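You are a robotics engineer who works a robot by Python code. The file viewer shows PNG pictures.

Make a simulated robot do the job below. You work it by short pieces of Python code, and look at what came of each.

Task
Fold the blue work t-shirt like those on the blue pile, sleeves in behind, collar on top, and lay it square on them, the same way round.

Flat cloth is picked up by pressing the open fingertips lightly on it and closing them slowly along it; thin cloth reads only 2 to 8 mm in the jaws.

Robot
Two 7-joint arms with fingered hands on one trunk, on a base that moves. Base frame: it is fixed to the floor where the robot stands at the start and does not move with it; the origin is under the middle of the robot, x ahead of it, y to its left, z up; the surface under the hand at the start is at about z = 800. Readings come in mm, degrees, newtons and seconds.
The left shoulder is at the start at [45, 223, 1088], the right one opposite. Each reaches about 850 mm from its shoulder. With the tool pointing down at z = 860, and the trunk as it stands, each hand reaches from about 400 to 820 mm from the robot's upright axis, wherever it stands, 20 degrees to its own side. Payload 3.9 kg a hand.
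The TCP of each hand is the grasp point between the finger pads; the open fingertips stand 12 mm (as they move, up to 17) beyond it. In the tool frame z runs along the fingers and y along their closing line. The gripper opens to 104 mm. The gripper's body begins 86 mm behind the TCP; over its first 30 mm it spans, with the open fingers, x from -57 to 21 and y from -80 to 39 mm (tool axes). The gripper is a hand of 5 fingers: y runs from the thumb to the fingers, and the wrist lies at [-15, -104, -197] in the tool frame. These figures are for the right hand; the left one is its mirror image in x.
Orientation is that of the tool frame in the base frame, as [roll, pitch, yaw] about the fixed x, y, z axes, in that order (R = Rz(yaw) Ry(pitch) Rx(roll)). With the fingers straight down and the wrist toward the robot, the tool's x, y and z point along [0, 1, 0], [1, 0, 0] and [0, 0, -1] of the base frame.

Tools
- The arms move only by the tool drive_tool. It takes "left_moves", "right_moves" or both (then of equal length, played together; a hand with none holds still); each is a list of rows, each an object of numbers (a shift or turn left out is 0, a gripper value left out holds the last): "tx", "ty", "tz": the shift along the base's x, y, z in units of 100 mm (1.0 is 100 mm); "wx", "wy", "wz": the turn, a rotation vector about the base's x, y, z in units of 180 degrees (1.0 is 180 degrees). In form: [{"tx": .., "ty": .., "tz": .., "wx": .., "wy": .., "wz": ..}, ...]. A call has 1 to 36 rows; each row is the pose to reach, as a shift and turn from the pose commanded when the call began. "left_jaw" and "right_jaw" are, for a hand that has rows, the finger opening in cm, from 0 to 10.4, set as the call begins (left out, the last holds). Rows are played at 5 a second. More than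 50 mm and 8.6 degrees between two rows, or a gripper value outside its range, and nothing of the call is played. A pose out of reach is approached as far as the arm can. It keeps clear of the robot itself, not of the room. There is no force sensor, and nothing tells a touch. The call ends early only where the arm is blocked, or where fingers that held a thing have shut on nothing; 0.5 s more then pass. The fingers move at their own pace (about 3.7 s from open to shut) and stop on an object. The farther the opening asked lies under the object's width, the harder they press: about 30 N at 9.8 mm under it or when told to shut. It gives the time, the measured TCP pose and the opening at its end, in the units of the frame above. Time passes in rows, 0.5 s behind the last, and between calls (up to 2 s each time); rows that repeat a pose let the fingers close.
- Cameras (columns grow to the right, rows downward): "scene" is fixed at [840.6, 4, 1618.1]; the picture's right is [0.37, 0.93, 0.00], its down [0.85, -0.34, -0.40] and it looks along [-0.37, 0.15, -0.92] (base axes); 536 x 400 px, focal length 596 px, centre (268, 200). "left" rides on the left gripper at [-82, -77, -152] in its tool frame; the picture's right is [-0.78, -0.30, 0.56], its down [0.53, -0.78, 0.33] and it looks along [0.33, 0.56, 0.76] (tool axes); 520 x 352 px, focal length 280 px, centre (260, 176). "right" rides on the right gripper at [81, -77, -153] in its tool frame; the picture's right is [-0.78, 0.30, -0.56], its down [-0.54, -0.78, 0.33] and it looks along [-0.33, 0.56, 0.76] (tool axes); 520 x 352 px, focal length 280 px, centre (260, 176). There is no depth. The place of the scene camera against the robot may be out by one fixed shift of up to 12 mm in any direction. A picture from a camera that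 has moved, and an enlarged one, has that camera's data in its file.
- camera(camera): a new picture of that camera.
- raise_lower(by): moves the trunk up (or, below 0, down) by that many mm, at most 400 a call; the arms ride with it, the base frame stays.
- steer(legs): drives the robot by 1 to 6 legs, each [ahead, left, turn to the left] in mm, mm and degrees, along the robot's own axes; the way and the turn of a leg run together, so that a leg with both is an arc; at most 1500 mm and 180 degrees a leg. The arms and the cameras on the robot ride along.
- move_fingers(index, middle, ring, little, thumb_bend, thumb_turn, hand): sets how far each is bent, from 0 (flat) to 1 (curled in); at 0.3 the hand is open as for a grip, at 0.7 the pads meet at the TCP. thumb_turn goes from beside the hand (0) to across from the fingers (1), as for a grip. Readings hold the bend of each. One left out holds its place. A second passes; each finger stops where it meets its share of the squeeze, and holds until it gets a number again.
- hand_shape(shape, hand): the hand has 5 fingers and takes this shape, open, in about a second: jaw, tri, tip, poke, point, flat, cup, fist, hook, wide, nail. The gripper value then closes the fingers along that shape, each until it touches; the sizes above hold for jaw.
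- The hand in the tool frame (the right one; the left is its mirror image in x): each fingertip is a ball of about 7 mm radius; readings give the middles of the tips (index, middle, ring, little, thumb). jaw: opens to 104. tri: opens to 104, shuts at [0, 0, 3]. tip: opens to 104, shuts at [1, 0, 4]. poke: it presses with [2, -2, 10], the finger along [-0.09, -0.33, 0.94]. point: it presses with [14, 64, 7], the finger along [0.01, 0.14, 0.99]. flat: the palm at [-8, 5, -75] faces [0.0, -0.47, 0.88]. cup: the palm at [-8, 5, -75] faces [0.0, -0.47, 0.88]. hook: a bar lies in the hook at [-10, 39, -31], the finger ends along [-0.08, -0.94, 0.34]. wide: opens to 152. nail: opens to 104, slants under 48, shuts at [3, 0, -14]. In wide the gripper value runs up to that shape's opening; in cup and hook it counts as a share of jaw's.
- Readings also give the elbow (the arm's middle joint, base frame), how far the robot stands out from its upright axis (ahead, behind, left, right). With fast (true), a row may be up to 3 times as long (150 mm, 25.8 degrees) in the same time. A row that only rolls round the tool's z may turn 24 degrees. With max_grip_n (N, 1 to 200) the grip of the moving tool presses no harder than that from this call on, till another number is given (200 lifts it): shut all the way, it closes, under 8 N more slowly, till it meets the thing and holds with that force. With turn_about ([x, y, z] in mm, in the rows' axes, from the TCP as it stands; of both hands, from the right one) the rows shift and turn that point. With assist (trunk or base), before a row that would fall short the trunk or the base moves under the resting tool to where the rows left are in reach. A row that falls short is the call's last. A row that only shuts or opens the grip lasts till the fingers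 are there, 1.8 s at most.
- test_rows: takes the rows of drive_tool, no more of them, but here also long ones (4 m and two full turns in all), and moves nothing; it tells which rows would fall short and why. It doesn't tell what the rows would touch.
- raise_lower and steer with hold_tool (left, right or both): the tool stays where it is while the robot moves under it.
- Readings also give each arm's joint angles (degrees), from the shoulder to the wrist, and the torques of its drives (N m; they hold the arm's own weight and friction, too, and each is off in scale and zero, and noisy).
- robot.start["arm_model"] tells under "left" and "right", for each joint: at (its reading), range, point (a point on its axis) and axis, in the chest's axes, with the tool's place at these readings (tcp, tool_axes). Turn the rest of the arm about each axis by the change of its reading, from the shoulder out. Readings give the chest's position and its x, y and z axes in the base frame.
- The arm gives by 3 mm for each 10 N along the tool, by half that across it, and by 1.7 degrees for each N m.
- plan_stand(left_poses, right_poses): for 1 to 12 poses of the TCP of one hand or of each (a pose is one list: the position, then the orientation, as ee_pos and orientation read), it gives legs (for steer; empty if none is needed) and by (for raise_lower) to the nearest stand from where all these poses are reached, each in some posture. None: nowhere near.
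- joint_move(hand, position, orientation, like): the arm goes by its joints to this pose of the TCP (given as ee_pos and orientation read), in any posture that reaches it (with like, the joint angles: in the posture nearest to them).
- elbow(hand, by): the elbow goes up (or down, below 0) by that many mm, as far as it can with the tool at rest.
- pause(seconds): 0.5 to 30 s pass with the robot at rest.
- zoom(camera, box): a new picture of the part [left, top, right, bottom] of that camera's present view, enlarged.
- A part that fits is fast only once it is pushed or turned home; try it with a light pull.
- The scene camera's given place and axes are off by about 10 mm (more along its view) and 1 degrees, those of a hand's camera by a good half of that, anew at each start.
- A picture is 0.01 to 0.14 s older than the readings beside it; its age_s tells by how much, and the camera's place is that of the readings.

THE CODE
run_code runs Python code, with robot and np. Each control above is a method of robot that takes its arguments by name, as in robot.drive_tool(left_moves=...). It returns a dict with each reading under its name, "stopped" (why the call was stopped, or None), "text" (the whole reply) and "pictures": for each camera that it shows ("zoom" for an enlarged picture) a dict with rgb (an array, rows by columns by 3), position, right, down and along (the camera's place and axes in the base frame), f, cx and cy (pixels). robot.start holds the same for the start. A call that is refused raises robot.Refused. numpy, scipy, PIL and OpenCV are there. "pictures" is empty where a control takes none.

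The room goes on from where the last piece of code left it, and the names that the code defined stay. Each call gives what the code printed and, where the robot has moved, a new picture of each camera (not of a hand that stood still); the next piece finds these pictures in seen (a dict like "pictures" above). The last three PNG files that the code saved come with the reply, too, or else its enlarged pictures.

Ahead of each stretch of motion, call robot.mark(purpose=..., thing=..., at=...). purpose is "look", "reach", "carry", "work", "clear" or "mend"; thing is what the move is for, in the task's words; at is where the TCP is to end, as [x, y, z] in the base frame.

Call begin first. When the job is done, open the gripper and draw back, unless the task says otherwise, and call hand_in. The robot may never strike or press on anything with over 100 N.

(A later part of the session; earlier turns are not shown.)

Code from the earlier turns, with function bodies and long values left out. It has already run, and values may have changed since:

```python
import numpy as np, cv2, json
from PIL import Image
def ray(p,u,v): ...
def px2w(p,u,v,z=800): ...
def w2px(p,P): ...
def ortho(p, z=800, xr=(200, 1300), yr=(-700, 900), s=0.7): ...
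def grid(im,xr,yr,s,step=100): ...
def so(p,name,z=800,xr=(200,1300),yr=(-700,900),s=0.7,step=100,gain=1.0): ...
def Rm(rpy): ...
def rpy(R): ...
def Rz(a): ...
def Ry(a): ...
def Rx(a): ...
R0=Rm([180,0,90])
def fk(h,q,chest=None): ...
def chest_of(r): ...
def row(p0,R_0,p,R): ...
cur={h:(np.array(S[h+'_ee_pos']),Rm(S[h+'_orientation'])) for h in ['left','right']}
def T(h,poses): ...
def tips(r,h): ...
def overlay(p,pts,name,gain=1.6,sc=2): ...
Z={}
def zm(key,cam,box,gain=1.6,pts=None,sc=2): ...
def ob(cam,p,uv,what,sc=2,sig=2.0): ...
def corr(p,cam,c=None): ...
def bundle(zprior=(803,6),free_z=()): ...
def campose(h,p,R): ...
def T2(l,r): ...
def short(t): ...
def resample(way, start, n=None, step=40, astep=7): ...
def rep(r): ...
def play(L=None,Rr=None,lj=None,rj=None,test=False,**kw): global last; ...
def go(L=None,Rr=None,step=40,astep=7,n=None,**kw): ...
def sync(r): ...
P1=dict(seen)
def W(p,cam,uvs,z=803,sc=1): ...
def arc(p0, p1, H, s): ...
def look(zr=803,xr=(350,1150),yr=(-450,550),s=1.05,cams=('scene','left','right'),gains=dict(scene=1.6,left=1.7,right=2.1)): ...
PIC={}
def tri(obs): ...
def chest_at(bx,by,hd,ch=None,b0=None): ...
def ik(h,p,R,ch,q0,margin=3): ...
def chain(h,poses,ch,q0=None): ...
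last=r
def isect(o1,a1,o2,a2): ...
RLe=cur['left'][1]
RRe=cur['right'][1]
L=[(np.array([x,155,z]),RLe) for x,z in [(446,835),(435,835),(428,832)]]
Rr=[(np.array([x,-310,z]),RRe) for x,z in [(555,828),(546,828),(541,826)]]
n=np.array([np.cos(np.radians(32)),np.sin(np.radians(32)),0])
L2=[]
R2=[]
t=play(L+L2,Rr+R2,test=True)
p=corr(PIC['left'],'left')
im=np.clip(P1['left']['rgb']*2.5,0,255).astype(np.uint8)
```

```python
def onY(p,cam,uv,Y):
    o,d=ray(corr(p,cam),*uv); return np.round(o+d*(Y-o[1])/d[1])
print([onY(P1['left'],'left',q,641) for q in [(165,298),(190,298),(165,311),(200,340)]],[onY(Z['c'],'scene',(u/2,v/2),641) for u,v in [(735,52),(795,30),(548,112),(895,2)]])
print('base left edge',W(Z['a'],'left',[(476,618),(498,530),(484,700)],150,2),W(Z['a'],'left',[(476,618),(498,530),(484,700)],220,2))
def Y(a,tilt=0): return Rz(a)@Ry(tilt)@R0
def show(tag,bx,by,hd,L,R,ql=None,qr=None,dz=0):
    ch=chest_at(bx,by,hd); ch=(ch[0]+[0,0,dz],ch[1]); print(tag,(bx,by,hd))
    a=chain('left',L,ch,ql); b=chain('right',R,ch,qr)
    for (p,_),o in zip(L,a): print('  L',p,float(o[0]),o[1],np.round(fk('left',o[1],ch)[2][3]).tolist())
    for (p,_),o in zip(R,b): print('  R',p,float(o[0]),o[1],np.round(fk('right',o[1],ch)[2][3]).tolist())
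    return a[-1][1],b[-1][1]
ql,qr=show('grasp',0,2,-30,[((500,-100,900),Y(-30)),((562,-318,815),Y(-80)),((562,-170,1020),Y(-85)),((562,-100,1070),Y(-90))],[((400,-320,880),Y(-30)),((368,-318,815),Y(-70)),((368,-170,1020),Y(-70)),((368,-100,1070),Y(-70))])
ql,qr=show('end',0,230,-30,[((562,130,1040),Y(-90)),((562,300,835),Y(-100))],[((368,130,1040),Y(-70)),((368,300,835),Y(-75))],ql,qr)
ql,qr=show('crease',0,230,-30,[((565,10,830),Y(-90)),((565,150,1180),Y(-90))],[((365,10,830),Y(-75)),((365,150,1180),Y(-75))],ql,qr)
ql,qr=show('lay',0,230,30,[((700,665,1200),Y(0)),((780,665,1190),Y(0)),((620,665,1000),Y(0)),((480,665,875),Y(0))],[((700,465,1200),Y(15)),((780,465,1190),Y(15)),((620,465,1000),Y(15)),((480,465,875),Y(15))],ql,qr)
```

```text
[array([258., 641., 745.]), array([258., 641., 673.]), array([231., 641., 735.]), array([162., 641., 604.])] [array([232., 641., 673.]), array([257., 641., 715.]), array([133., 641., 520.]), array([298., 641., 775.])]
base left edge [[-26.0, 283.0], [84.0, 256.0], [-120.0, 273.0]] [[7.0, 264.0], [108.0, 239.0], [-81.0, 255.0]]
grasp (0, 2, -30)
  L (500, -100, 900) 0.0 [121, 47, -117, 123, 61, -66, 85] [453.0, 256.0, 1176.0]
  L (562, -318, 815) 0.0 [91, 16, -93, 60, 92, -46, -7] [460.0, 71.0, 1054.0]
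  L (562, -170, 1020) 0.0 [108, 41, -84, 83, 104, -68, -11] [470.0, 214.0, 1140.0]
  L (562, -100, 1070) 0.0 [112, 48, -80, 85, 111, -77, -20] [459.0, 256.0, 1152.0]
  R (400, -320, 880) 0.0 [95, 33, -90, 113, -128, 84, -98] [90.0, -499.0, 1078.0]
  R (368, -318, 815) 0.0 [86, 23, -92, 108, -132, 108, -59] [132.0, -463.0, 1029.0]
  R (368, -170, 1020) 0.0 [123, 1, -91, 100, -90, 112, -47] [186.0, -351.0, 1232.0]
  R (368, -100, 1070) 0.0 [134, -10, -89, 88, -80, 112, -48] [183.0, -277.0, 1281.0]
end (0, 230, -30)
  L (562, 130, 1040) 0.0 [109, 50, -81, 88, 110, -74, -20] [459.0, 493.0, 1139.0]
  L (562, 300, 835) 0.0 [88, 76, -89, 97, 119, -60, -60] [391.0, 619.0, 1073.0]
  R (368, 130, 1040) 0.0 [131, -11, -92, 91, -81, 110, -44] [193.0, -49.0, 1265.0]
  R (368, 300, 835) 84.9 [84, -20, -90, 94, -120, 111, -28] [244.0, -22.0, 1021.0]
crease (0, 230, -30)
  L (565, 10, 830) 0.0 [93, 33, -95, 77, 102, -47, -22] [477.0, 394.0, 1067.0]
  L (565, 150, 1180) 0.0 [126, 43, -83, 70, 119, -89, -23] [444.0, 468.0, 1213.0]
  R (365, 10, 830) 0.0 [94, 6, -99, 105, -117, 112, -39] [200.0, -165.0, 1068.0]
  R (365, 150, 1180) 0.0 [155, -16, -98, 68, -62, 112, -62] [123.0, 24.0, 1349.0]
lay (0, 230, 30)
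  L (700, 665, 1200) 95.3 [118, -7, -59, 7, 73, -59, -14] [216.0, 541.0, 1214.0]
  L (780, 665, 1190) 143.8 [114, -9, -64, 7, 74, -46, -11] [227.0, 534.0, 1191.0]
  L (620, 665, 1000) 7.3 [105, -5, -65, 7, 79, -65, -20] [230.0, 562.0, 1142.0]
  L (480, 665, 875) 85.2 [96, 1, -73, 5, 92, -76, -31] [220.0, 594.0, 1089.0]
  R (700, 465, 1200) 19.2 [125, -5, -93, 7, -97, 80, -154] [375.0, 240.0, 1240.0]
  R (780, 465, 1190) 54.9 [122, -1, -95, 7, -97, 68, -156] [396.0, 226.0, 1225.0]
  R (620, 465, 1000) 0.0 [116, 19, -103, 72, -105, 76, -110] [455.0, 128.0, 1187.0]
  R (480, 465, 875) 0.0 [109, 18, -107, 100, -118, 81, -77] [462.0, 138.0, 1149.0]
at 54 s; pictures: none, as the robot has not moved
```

```python
def halfpath(yl0,yl1,yr0,yr1,gl,gr,el,er,H,ss):
    LA=[(arc(gl,el,H,s),Y(yl0+(yl1-yl0)*s)) for s in ss]
    RA=[(arc(gr,er,H,s),Y(yr0+(yr1-yr0)*min(1,s*1.15))) for s in ss]
    return LA,RA
gl=np.array([563,-320,815.]); gr=np.array([368,-314,815.]); el=np.array([563,298,840.]); er=np.array([368,296,840.])
for yl0,yr0 in [(-60,30),(-60,45),(-70,55),(-80,65)]:
    LA,RA=halfpath(yl0,-100,yr0,105,gl,gr,el,er,250,np.linspace(0,1,15))
    Lp=[((470,0,900),Y(-15,5)),((555,-200,890),Y(yl0+10)),(gl+[0,0,40],Y(yl0))]
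    Rp=[((420,-315,880),Y(yr0/2)),((372,-315,870),Y(yr0)),(gr+[0,0,40],Y(yr0))]
    print(yl0,yr0,play(Lp+LA,Rp+RA,test=True).split('\nleft fingertips')[0])
```

```text
-60 30 right hand would fall short: row 11, 12, 13, 14, 15, 16, 17, 18 (row 11: joint 7 at its end (1 is at the shoulder); short by 23.0 mm and 4.0 degrees; no clear posture reaches the last pose from here; it does with the base 141.0 mm ahead and 141.0 to the left; with assist the robot looks for a place from which the rows are in reach)
-60 45 right hand would fall short: row 2, 3, 4, 5, 6, 7, 8, 9, 10, 11, 12, 13, 14, 15, 16, 17, 18 (row 2: joint 7 at its end (1 is at the shoulder); short by 29.0 mm and 14.0 degrees; no clear posture reaches the last pose from here; it does with the base 141.0 mm ahead and 141.0 to the left; with assist the robot looks for a place from which the rows are in reach)
-70 55 right hand would fall short: row 2, 3, 4, 5, 6, 7, 8, 9, 10, 11, 12, 13, 14, 15, 16, 17, 18 (row 2: joint 7 at its end (1 is at the shoulder); short by 43.0 mm and 24.0 degrees; no clear posture reaches the last pose from here; it does with the base 141.0 mm ahead and 141.0 to the left; with assist the robot looks for a place from which the rows are in reach)
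-80 65 right hand would fall short: row 1, 2, 3, 4, 5, 6, 7, 8, 9, 10, 11, 12, 13, 14, 15, 16, 17, 18 (row 1: joint 7 at its end (1 is at the shoulder); short by 5.0 mm and 3.0 degrees; no clear posture reaches the last pose from here; it does with the base 141.0 mm ahead and 141.0 to the left; with assist the robot looks for a place from which the rows are in reach)
at 54 s; pictures: scene
```

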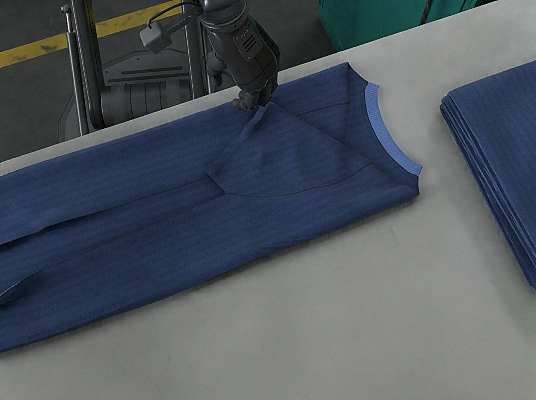

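```python
def ik_best(h,p,R,ch,q0,margin=5):
    best=None
    for dq in ([0]*7,[20,-20,0,0,0,0,0],[-15,20,0,0,0,0,0]):
        q,e=ik(h,np.array(p,float),R,ch,np.array(q0)+dq,margin)
        if best is None or e<best[1]: best=(q,e)
        if e<0.5: break
    return best
QN={'left':[100,45,-90,90,85,-60,20],'right':[100,30,-95,95,-110,75,-100]}
def yawrange(h,p,ch,yaws,tilt=0):
    return [y for y in yaws if ik_best(h,p,Y(y,tilt),ch,QN[h])[1]<1.5]
def ch_of(bx,by,hd,dz=0):
    c,A=chest_at(bx,by,hd); return c+Rz(hd)@np.array([-0.3*dz,0,dz]),A
for st in [(0,2,-15.5,0),(0,2,-15.5,100),(0,150,-15,100),(0,280,-15,0),(0,280,-15,100),(0,280,0,100)]:
    ch=ch_of(*st); print(st)
    for nm,y,z in [('S',-318,815),('M',-10,1075),('E',298,840),('crease',5,825)]:
        a=yawrange('right',(368,y,z),ch,range(-120,136,15)); b=yawrange('left',(563,y,z),ch,range(-135,46,15))
        print('   ',nm,'R',(a[0],a[-1]) if a else None,'L',(b[0],b[-1]) if b else None)
```

```text
(0, 2, -15.5, 0)
    S R (-120, 135) L (-75, -15)
    M R (-90, 135) L (-135, 45)
    E R None L (-135, 45)
    crease R (-60, 135) L (-135, 45)
(0, 2, -15.5, 100)
    S R (-120, 135) L None
    M R (-90, 135) L (-135, 45)
    E R None L (-135, 45)
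    crease R (-75, 135) L (-135, 45)
(0, 150, -15, 100)
    S R (-120, 135) L None
    M R (-120, 135) L (-120, 45)
    E R (15, 60) L (-135, 45)
    crease R (-120, 135) L (-105, 45)
(0, 280, -15, 0)
    S R (-120, -15) L None
    M R (-120, 135) L (-75, -15)
    E R (-60, 135) L (-135, 45)
    crease R (-120, 135) L (-90, 0)
(0, 280, -15, 100)
    S R (-120, -15) L None
    M R (-120, 135) L (-75, -15)
    E R (-60, 135) L (-135, 45)
    crease R (-120, 135) L (-75, -15)
(0, 280, 0, 100)
    S R (-120, 30) L None
    M R (-120, 30) L None
    E R (-120, 75) L (-105, 45)
    crease R (-120, 45) L None
at 54 s; pictures: none, as the robot has not moved
```

```python
def YR(a,roll=5,tilt=0): return Rz(a)@Ry(tilt)@R0@Ry(roll)
gl=np.array([565,-317,815.]); gr=np.array([367,-311,815.])
Lp=[((470,0,900),Y(-15,5)),((552,-220,890),Y(-60)),(gl+[0,0,40],Y(-68)),(gl,Y(-68)),((563,-295,815),Y(-68)),((563,-230,960),Y(-75)),((563,-125,1040),Y(-85))]
Rp=[((420,-315,880),Y(-25)),((372,-315,870),YR(-60)),(gr+[0,0,40],YR(-70)),(gr,YR(-70)),((363,-292,815),YR(-70)),((363,-230,960),YR(-70)),((363,-125,1040),YR(-68))]
print(play(Lp,Rp,test=True).split('\nleft fingertips')[0])
ql,qr=show('up',0.9,2.2,-15.5,Lp,Rp)
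for st in [(0,250,-15.5),(0,250,-8),(0,230,-4)]:
    a,b=show('down',*st,[((563,140,1030),Y(-85)),((563,272,845),Y(-90)),((563,325,845),Y(-90)),((563,20,835),Y(-75))],[((363,140,1030),YR(-65)),((363,272,845),YR(-65)),((363,325,845),YR(-60)),((363,20,835),YR(-65))],ql,qr)
```

```text
every row is in reach
up (0.9, 2.2, -15.5)
  L (470, 0, 900) 0.0 [120, 41, -113, 124, 67, -71, 89] [390.0, 330.0, 1183.0]
  L (552, -220, 890) 0.0 [103, 13, -100, 76, 84, -48, 23] [428.0, 167.0, 1119.0]
  L [ 565. -317.  855.] 0.0 [94, -8, -93, 41, 93, -49, -4] [395.0, 52.0, 1071.0]
  L [ 565. -317.  815.] 0.0 [90, -9, -94, 38, 92, -46, -6] [390.0, 48.0, 1048.0]
  L (563, -295, 815) 0.0 [91, -3, -96, 48, 90, -45, -1] [405.0, 79.0, 1052.0]
  L (563, -230, 960) 0.0 [103, 10, -88, 63, 98, -59, -7] [425.0, 150.0, 1123.0]
  L (563, -125, 1040) 0.0 [108, 24, -81, 71, 108, -72, -21] [424.0, 231.0, 1150.0]
  R (420, -315, 880) 0.0 [94, 51, -89, 122, -128, 84, -98] [130.0, -520.0, 1077.0]
  R (372, -315, 870) 0.0 [91, 47, -88, 128, -129, 108, -58] [149.0, -509.0, 1064.0]
  R [ 367. -311.  855.] 0.0 [91, 43, -91, 126, -126, 112, -46] [168.0, -496.0, 1061.0]
  R [ 367. -311.  815.] 0.0 [87, 43, -95, 125, -132, 109, -44] [165.0, -496.0, 1043.0]
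  R (363, -292, 815) 0.0 [86, 39, -95, 125, -131, 111, -41] [183.0, -482.0, 1036.0]
  R (363, -230, 960) 0.0 [117, 28, -96, 124, -98, 112, -33] [216.0, -435.0, 1188.0]
  R (363, -125, 1040) 0.0 [130, 10, -92, 111, -81, 112, -31] [235.0, -337.0, 1265.0]
down (0, 250, -15.5)
  L (563, 140, 1030) 0.0 [107, 27, -81, 74, 108, -71, -22] [422.0, 496.0, 1144.0]
  L (563, 272, 845) 0.0 [87, 48, -84, 87, 108, -59, -42] [387.0, 609.0, 1050.0]
  L (563, 325, 845) 0.0 [86, 55, -83, 89, 111, -62, -48] [365.0, 643.0, 1052.0]
  L (563, 20, 835) 0.0 [91, 10, -91, 64, 90, -49, -8] [425.0, 398.0, 1054.0]
  R (363, 140, 1030) 0.0 [129, 7, -92, 110, -82, 111, -32] [243.0, -74.0, 1261.0]
  R (363, 272, 845) 0.0 [107, -20, -105, 95, -97, 105, -16] [303.0, 65.0, 1136.0]
  R (363, 325, 845) 23.1 [95, -20, -96, 93, -112, 112, -24] [306.0, 65.0, 1076.0]
  R (363, 20, 835) 0.0 [100, 27, -105, 126, -119, 107, -31] [235.0, -187.0, 1099.0]
down (0, 250, -8)
  L (563, 140, 1030) 0.0 [107, 15, -80, 64, 110, -72, -27] [397.0, 481.0, 1148.0]
  L (563, 272, 845) 0.0 [88, 36, -83, 79, 108, -62, -46] [371.0, 597.0, 1048.0]
  L (563, 325, 845) 0.0 [87, 43, -82, 81, 110, -64, -51] [352.0, 633.0, 1047.0]
  L (563, 20, 835) 0.0 [91, -2, -90, 51, 95, -50, -17] [392.0, 384.0, 1054.0]
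  R (363, 140, 1030) 0.0 [130, 14, -94, 116, -79, 112, -26] [271.0, -78.0, 1263.0]
  R (363, 272, 845) 0.0 [111, -14, -108, 100, -92, 102, -10] [327.0, 73.0, 1158.0]
  R (363, 325, 845) 0.0 [100, -20, -101, 91, -102, 112, -17] [328.0, 106.0, 1100.0]
  R (363, 20, 835) 0.0 [107, 34, -114, 132, -115, 103, -23] [263.0, -186.0, 1129.0]
down (0, 230, -4)
  L (563, 140, 1030) 0.0 [106, 12, -79, 61, 111, -74, -31] [383.0, 472.0, 1143.0]
  L (563, 272, 845) 0.0 [87, 32, -82, 75, 109, -65, -50] [356.0, 582.0, 1041.0]
  L (563, 325, 845) 0.0 [86, 39, -81, 76, 111, -67, -55] [337.0, 617.0, 1041.0]
  L (563, 20, 835) 0.0 [90, -5, -89, 50, 97, -51, -21] [378.0, 374.0, 1049.0]
  R (363, 140, 1030) 0.0 [132, 14, -95, 116, -76, 112, -22] [287.0, -78.0, 1272.0]
  R (363, 272, 845) 0.0 [112, -15, -109, 99, -89, 101, -8] [337.0, 82.0, 1163.0]
  R (363, 325, 845) 0.0 [102, -20, -102, 90, -99, 111, -15] [336.0, 109.0, 1111.0]
  R (363, 20, 835) 0.0 [109, 33, -115, 133, -112, 103, -17] [295.0, -182.0, 1139.0]
at 54 s; pictures: scene
```

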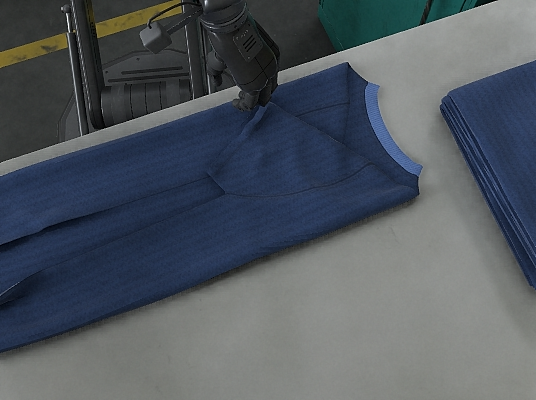

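```python
robot.mark(purpose='reach',thing='hem corners of the blue work t-shirt',at=[565,-317,816])
Lw=[((470,0,900),Y(-15,5)),((552,-220,890),Y(-58)),(gl+[0,0,42],Y(-68))]
Rw=[((420,-315,880),Y(-25)),((372,-315,872),YR(-60)),(gr+[0,0,42],YR(-70))]
t=go(Lw,Rw,step=40,astep=7.5,test=True); print(t.split('\nleft fingertips')[0])
if t.startswith('every'):
    r=go(Lw,Rw,step=40,astep=7.5,lj=3.4,rj=3.4)
    look(807,xr=(280,680),yr=(-450,-100),s=2.4,cams=('left','right'))
    print(r['left_fingertips'],r['right_fingertips'])
```

```text
every row is in reach
t 58.1 stopped None
left [565.0, -318.2, 857.4] [-179.9, 0.0, 21.8] w 34.4 err [ 0.  -1.2  0.4] q [95.1, -8.0, -93.8, 41.9, 93.3, -49.3, -3.4]
right [367.6, -311.4, 856.5] [-179.9, -5.1, 20.1] w 33.2 err [ 0.6 -0.4 -0.5] q [99.5, 42.4, -100.1, 126.8, -121.7, 107.0, -42.0]
base [0.8, 2.2, -15.5] chest [6.9, -3.5, 1092.0] [0.9553, -0.2691, -0.1228] travel [-209.0, 182.0]
[[-5.9, 23.8, 3.9], [10.2, 24.3, 3.7], [25.8, 25.2, 0.3], [42.2, 27.0, -12.0], [-0.7, -25.4, 3.7]] [[5.8, 24.3, 4.2], [-11.4, 23.9, 3.6], [-28.1, 25.9, 0.1], [-42.9, 27.3, -12.4], [0.4, -24.8, 2.9]]
at 58 s; pictures: scene, right, left, o_left.png, o_right.png
```

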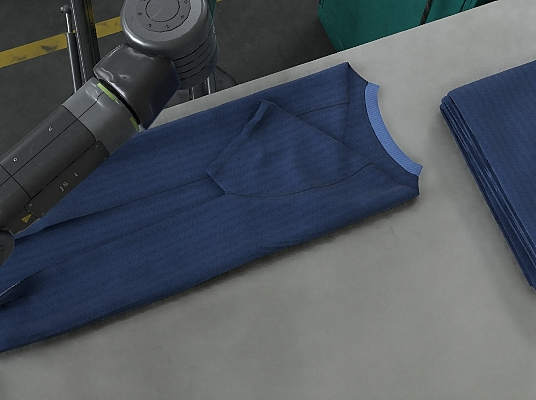

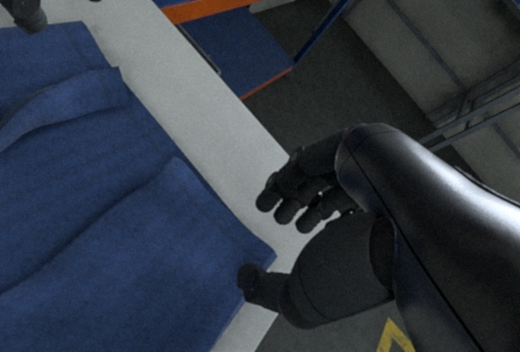

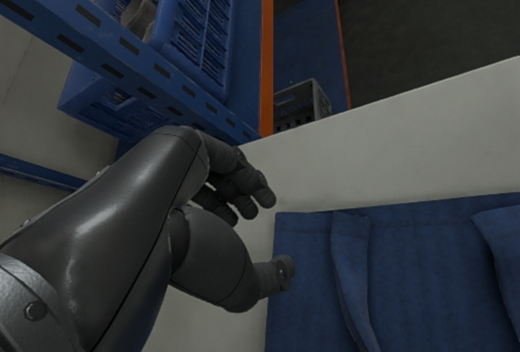

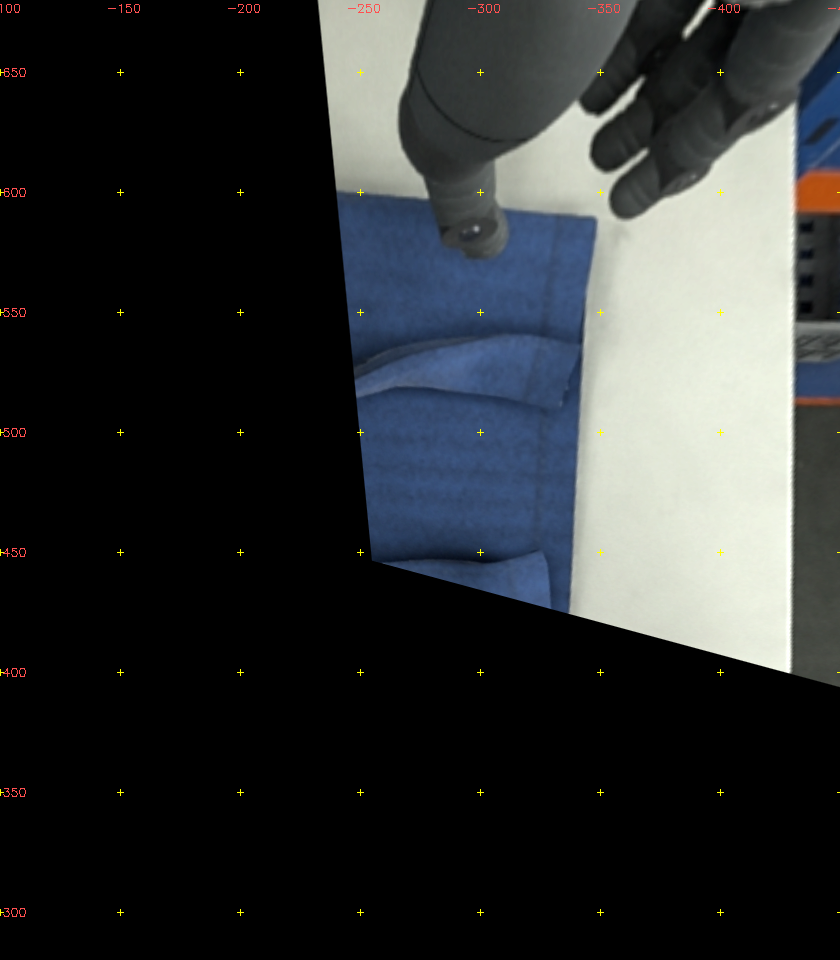

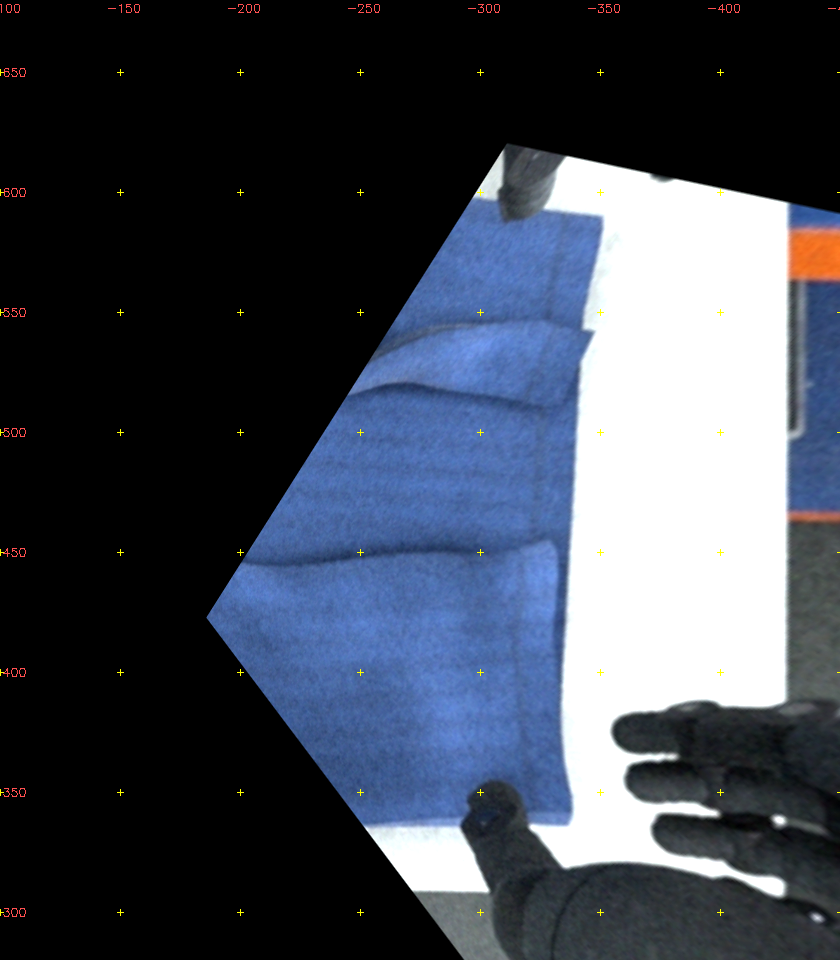

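```python
RLh=Y(-68); RRh=YR(-70)
gl=np.array([562,-318,814.]); gr=np.array([367,-306,814.])
L=[(gl+[0,0,h],RLh) for h in (22,9,3,0)]; Rr=[(gr+[0,0,h],RRh) for h in (22,9,3,0)]
r=play(L,Rr)
print(tips(r,'left')[[0,1,4]],tips(r,'right')[[0,1,4]])
```

```text
t 59.2 stopped None
left [561.7, -318.9, 816.0] [180.0, -0.1, 21.8] w 34.4 err [-0.3 -0.9  2. ] q [90.9, -8.7, -95.1, 40.5, 91.7, -45.7, -4.1]
right [367.4, -306.7, 816.4] [179.9, -5.3, 20.1] w 33.6 err [ 0.4 -0.7  2.4] q [98.0, 40.1, -107.1, 125.3, -125.9, 102.5, -37.6]
base [0.9, 2.2, -15.5] chest [5.8, -3.1, 1092.5] [0.9554, -0.2692, -0.1212] travel [-209.0, 182.0]
[[ 565.06681645 -343.18650175  812.0897085 ]
 [ 580.20077531 -337.67186125  812.31780798]
 [ 551.62331378 -295.5740189   812.29878391]] [[ 381.53754535 -327.41015642  812.7959422 ]
 [ 365.26437097 -332.93823577  811.80390686]
 [ 359.50833759 -283.18494341  813.50625192]]
at 59 s; pictures: scene, right, left
```

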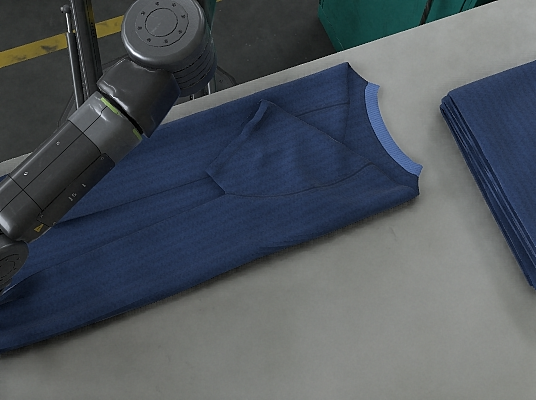

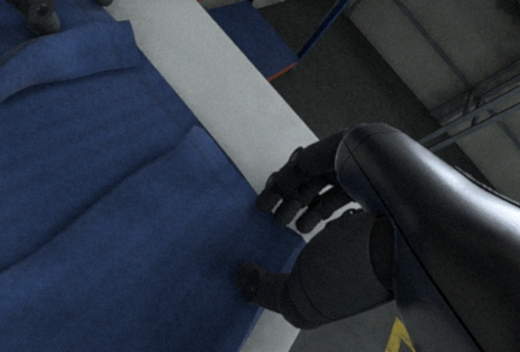

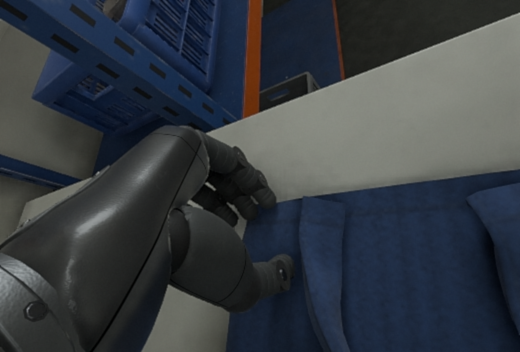

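```python
dl=-RLh[:,1]; dr=-RRh[:,1]
fr=[0,0.12,0.3,0.5,0.7,0.88,1,1,1]
L=[(gl+dl*12*f+[0,0,-2.5],RLh) for f in fr]; Rr=[(gr+dr*12*f+[0,0,-2.5],RRh) for f in fr]
r=play(L,Rr,lj=0,rj=0)
print(r['left_fingertips'],r['right_fingertips'])
zm('a','left',[170,130,460,326],2.2)
zm('b','right',[110,140,380,322],2.6);
```

```text
t 61.6 stopped None
left [556.9, -308.3, 816.2] [179.8, -0.1, 21.8] w 0.0 err [-0.6 -1.4  4.7] q [91.3, -5.5, -95.9, 46.3, 89.8, -45.0, -0.4]
right [363.9, -295.7, 816.4] [179.7, -5.5, 20.1] w 0.0 err [ 1.  -1.   4.9] q [97.5, 38.5, -106.8, 125.8, -125.5, 103.8, -35.6]
base [0.9, 2.2, -15.5] chest [4.9, -2.5, 1092.4] [0.9556, -0.2691, -0.1203] travel [-209.0, 182.0]
[[-5.6, 6.1, 4.7], [9.7, 5.9, 5.1], [27.6, -0.2, -0.2], [42.8, 1.0, -11.7], [0.4, -7.6, 4.5]] [[5.4, 8.8, 5.3], [-11.1, 8.9, 4.3], [-28.4, 2.7, 0.1], [-43.5, 2.3, -11.7], [1.1, -7.0, 3.8]]
at 62 s; pictures: scene, right, left, a.png, b.png
```

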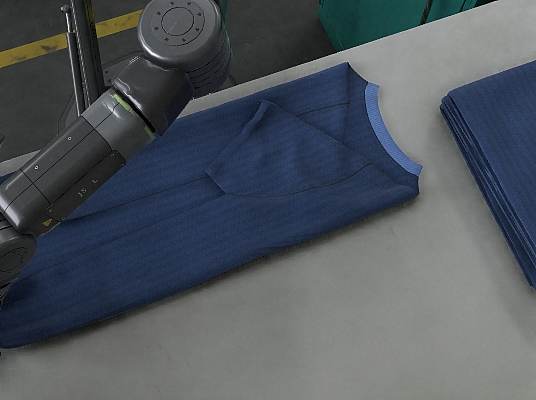

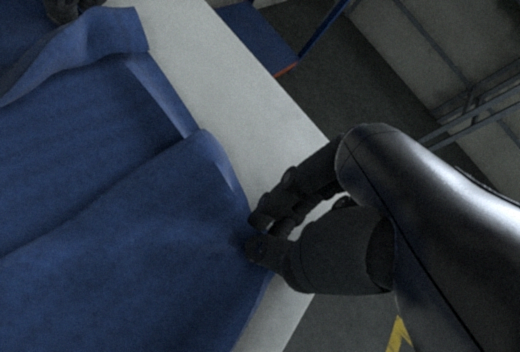

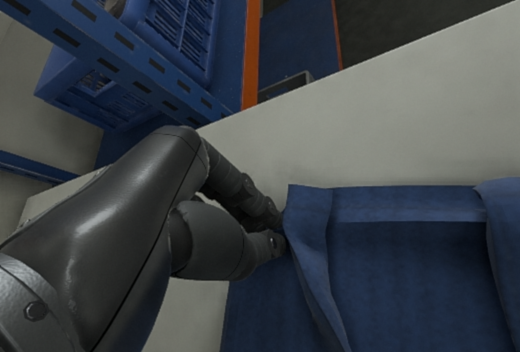

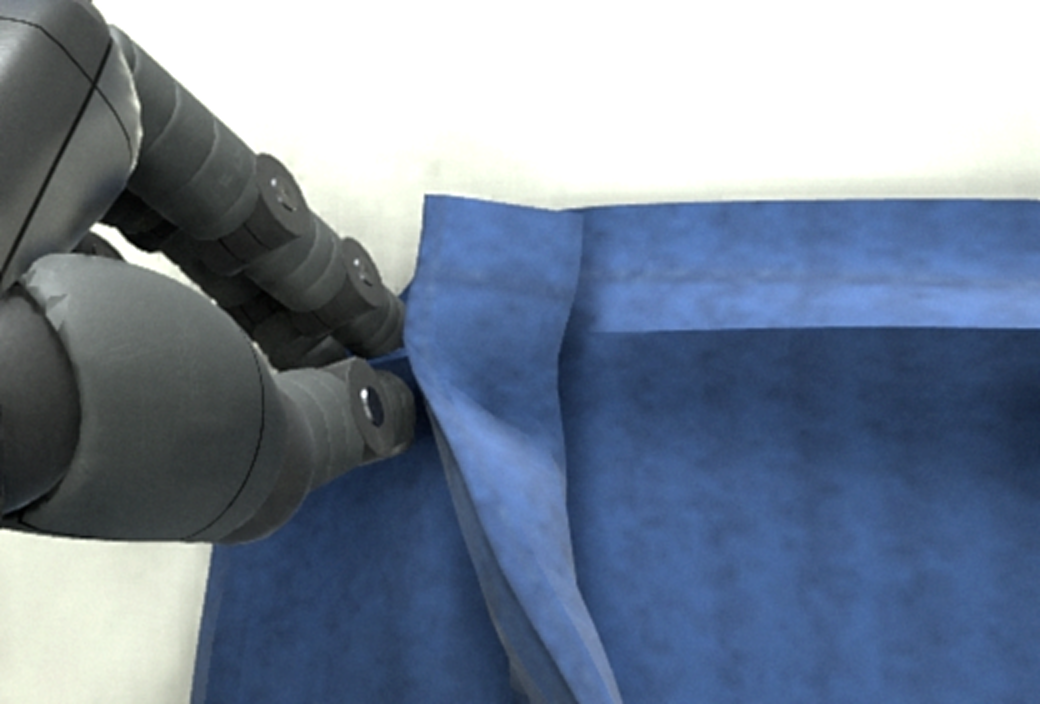

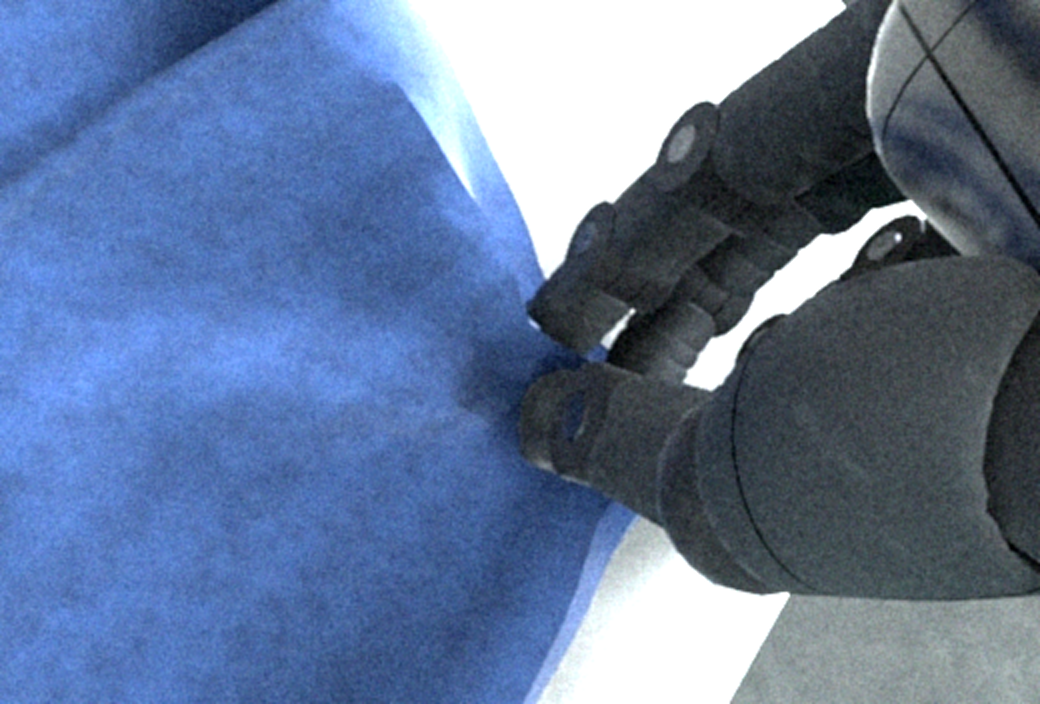

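```python
robot.mark(purpose='work',thing='blue work t-shirt: fold the hem up to the shoulders',at=[558,284,845])
yz=[(-298,822),(-290,842),(-274,872),(-254,905),(-230,938),(-203,970),(-176,998),(-148,1020),(-125,1033)]
L=[(np.array([558,y-9*(1-k/12),z]),Y(-68-14*k/8)) for k,(y,z) in enumerate(yz)]
Rr=[(np.array([363,y+3*(1-k/12),z]),YR(-70+2*k/8)) for k,(y,z) in enumerate(yz)]
t=play(L,Rr,test=True); print(t.split('\nleft fingertips')[0])
if t.startswith('every'): r=play(L,Rr)
```

```text
every row is in reach
t 64.5 stopped None
left [557.8, -127.2, 1033.4] [179.9, 0.2, 8.0] w 0.0 err [-0.2  0.8  0.4] q [107.5, 25.1, -80.6, 74.7, 105.6, -70.0, -15.4]
right [362.9, -123.4, 1033.2] [-180.0, -5.0, 21.9] w 0.0 err [-0.1  0.6  0.2] q [139.1, 8.4, -101.3, 111.4, -75.5, 101.9, -32.2]
base [0.9, 2.2, -15.5] chest [7.1, -1.3, 1092.1] [0.9553, -0.2693, -0.1223] travel [-209.0, 182.0]
at 65 s; pictures: scene, right, left
```

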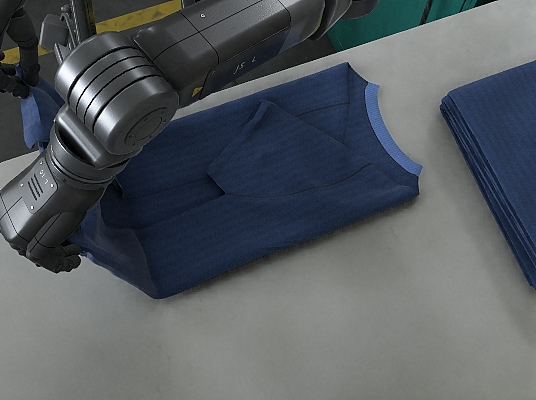

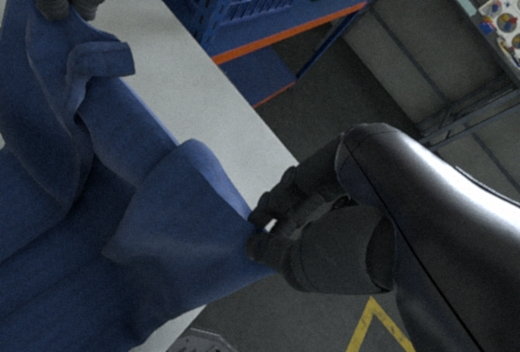

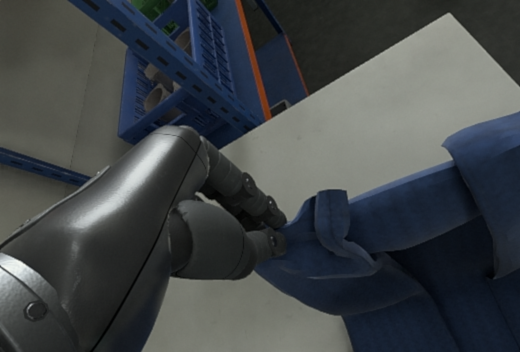

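```python
hd=np.radians(last['robot x, y, heading'][2])
r=robot.steer(legs=[[float(265*np.sin(hd)),float(265*np.cos(hd)),0]]); last=r; sync(r); rep(r); print(r['stands out'])
```

```text
t 67.3 stopped None
left [557.8, 136.8, 1033.5] [179.8, 0.2, 8.1] w 0.0 err [0. 0. 0.] q [107.5, 25.2, -80.6, 74.8, 105.6, -70.0, -15.4]
right [363.0, 140.1, 1033.7] [179.9, -4.9, 22.1] w 0.0 err [0. 0. 0.] q [139.1, 8.4, -101.3, 111.3, -75.5, 101.9, -32.2]
base [-0.6, 260.1, -15.7] chest [6.8, 261.5, 1092.1] [0.9557, -0.2677, -0.122] travel [-209.0, 183.0]
[640.0, 410.0, 420.0, 310.0]
at 67 s; pictures: scene, right, left
```

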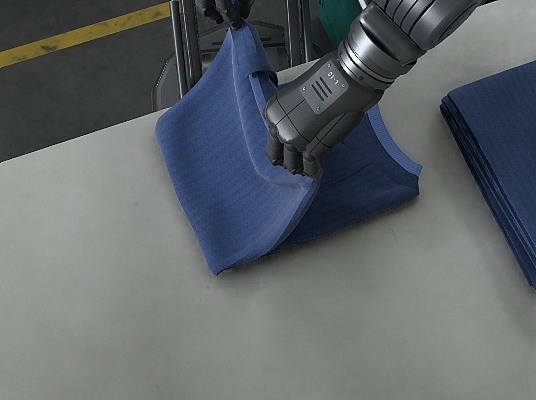

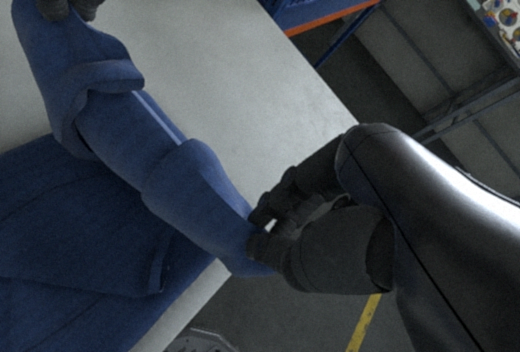

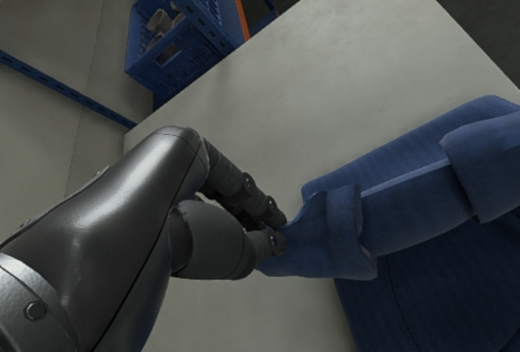

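```python
yz=[(165,1016),(192,990),(217,960),(239,928),(257,897),(270,872),(279,853),(283,843),(284,839)]
L=[(np.array([558,y,z]),Y(-82-13*k/8)) for k,(y,z) in enumerate(yz)]
for yr1,yr2 in [(-68,-55),(-62,-45),(-55,-35)]:
    Rr=[(np.array([363,y,z]),YR(-68+(yr1+68)*k/8)) for k,(y,z) in enumerate(yz)]
    t=play(L+[((558,340,838),Y(-95)),((558,340,890),Y(-95))],Rr+[((363,340,838),YR(yr2)),((363,340,890),YR(yr2))],test=True); print(yr1,t.split('\nleft fingertips')[0])
```

```text
-68 right hand would fall short: row 10, 11 (row 10: joint 2, 6 at its end (1 is at the shoulder); short by 7.0 mm and 1.0 degrees; the last pose is in reach with the trunk moved by 50.0 mm; with assist the robot looks for a place from which the rows are in reach)
-62 every row is in reach
-55 every row is in reach
at 67 s; pictures: scene
```

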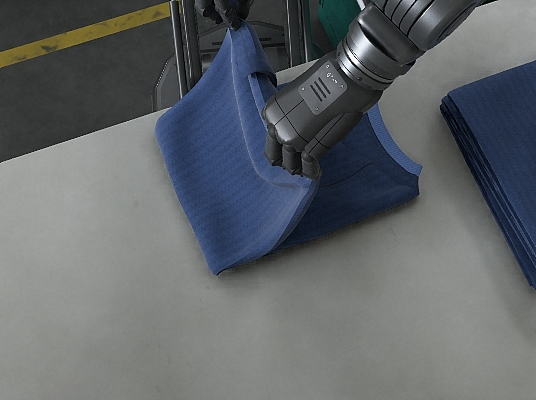

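```python
Rr=[(np.array([363,y,z]),YR(-68)) for k,(y,z) in enumerate(yz)]
r=play(L,Rr)
look(815,xr=(250,700),yr=(-100,480),s=1.8)
```

```text
t 69.7 stopped None
left [558.2, 283.4, 839.4] [180.0, 0.2, -4.8] w 0.0 err [ 0.2 -0.6  0.4] q [85.2, 47.0, -81.1, 86.5, 108.0, -62.5, -46.7]
right [362.5, 283.5, 838.9] [-180.0, -4.9, 21.9] w 0.0 err [-0.5 -0.5 -0.1] q [99.1, -18.4, -100.8, 94.8, -102.7, 113.1, -14.4]
base [-0.6, 260.1, -15.8] chest [6.9, 262.3, 1092.3] [0.9557, -0.268, -0.1218] travel [-209.0, 183.0]
at 70 s; pictures: scene, right, left, o_scene.png, o_left.png, o_right.png
```

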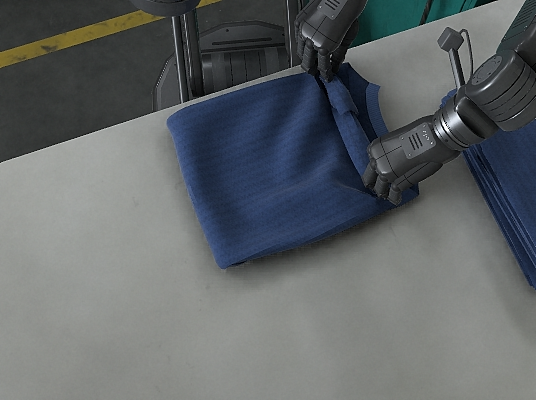

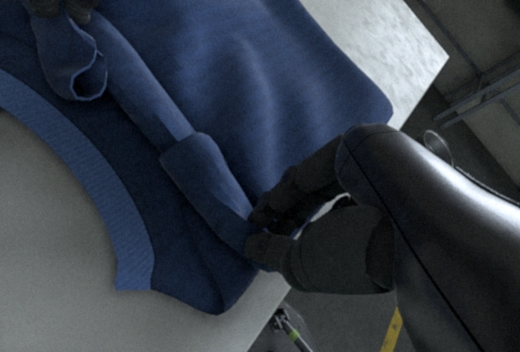

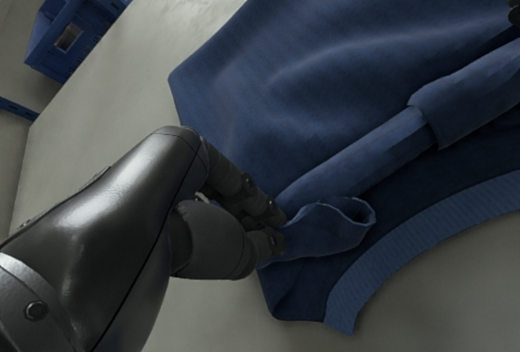

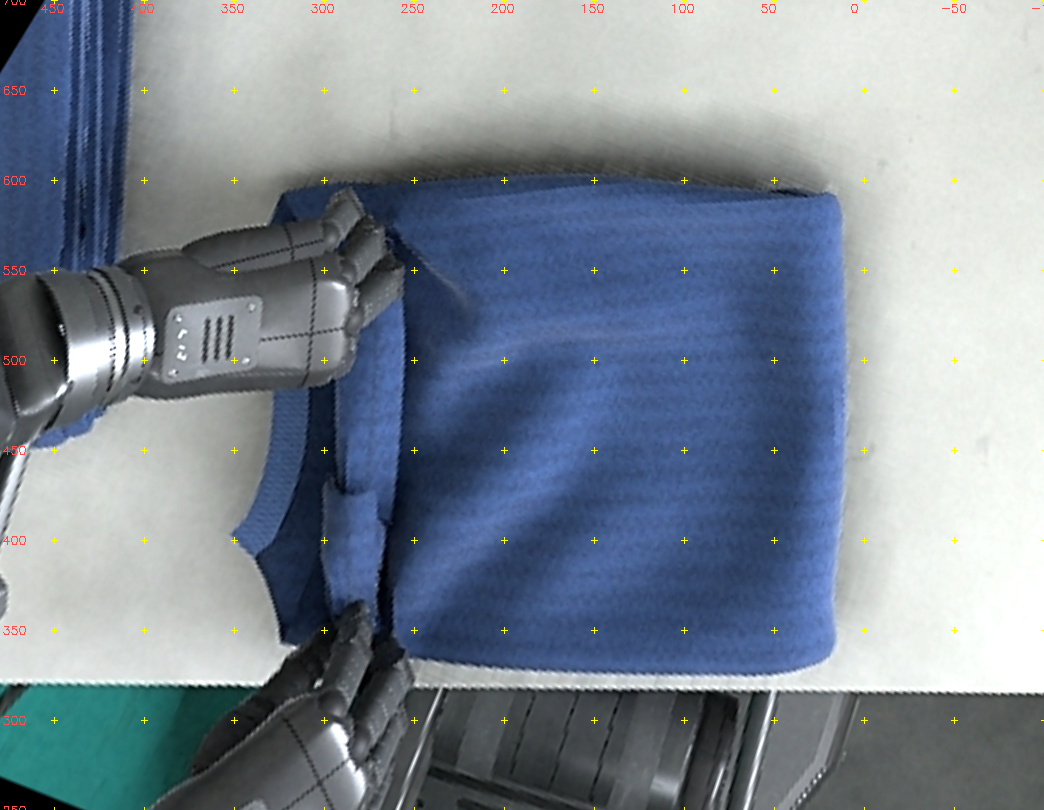

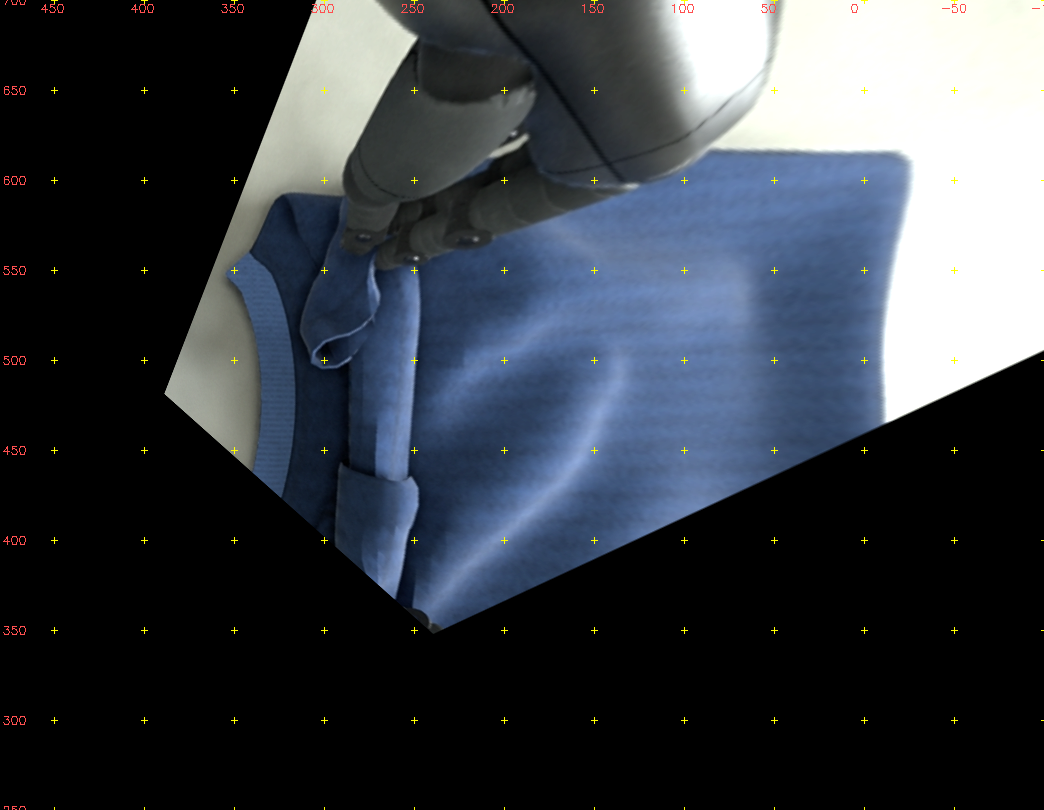

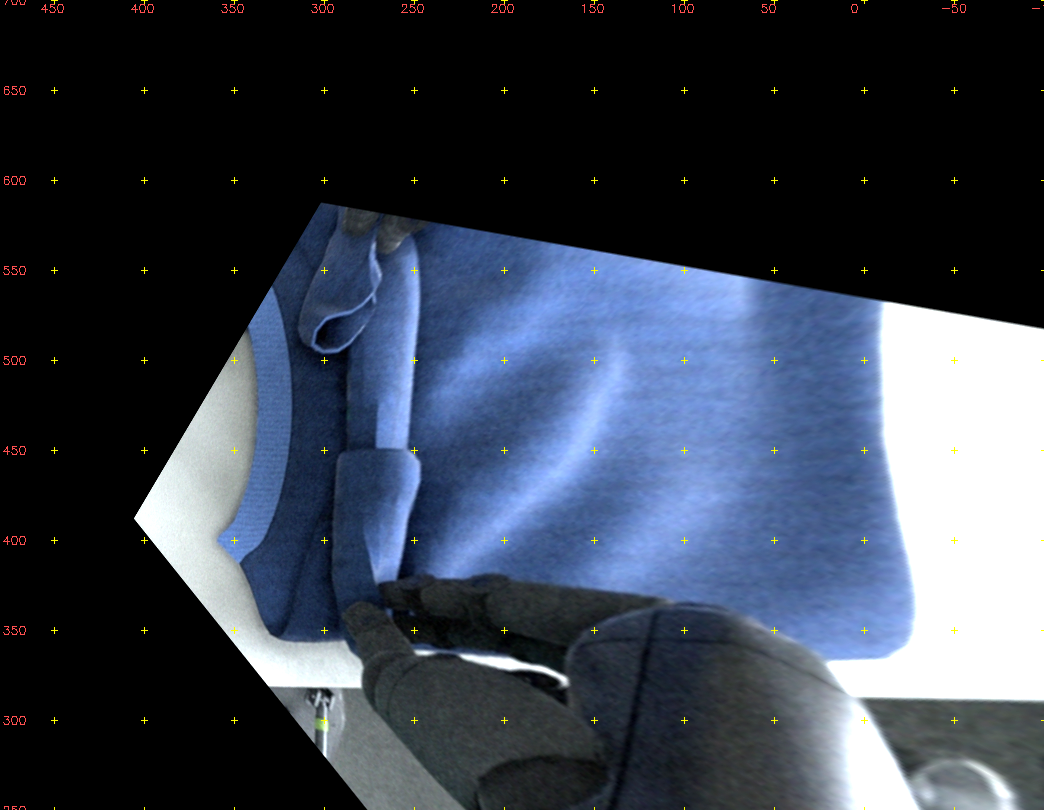

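```python
robot.mark(purpose='clear',thing='blue work t-shirt: hem',at=[558,345,890])
L2=[];R2=[]
seq=[(274,835),(267,833),(264,831),(268,829),(278,828),(290,827.5),(302,827),(314,827),(324,828),(332,831),(336,846),(334,880)]
for k,(y,zf) in enumerate(seq):
    op=min(1,(k+1)/4); s=k/(len(seq)-1)
    R=Y(-95+5*s,6*min(1,k/4)); f=np.array([2.3,6+15*op,4.3]); L2.append((np.array([559,y,zf])-R@f,R))
    R=YR(-68+22*min(1,s*1.25),5,4*min(1,k/4)); f=np.array([-3,8+13*op,4.3]); R2.append((np.array([364+6*s,y,zf])-R@f,R))
t=play(L2,R2,test=True);print(t.split('\nleft fingertips')[0]); print(np.round([p for p,_ in R2]).tolist())
if t.startswith('every'):
    r=play(L2,R2,lj=3.0,rj=3.0); look(815,xr=(250,700),yr=(-100,480),s=1.8)
```

```text
every row is in reach
[[362.0, 285.0, 840.0], [361.0, 281.0, 838.0], [359.0, 281.0, 836.0], [358.0, 287.0, 835.0], [357.0, 297.0, 834.0], [357.0, 308.0, 833.0], [357.0, 320.0, 833.0], [357.0, 332.0, 833.0], [357.0, 341.0, 834.0], [356.0, 349.0, 837.0], [357.0, 353.0, 852.0], [358.0, 351.0, 886.0]]
t 73.2 stopped None
left [556.4, 353.3, 886.6] [-174.1, 0.0, 0.2] w 32.0 err [-0.3 -1.1  0.1] q [91.4, 55.4, -81.0, 91.8, 106.7, -70.4, -40.8]
right [356.8, 350.0, 885.7] [-175.8, -5.2, 43.7] w 31.2 err [-0.7 -0.7 -0.3] q [103.4, -21.8, -93.5, 94.9, -106.8, 108.3, -33.9]
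base [-0.6, 260.0, -15.8] chest [6.3, 262.6, 1092.6] [0.9558, -0.268, -0.1208] travel [-209.0, 183.0]
at 73 s; pictures: scene, right, left, o_scene.png, o_left.png, o_right.png
```

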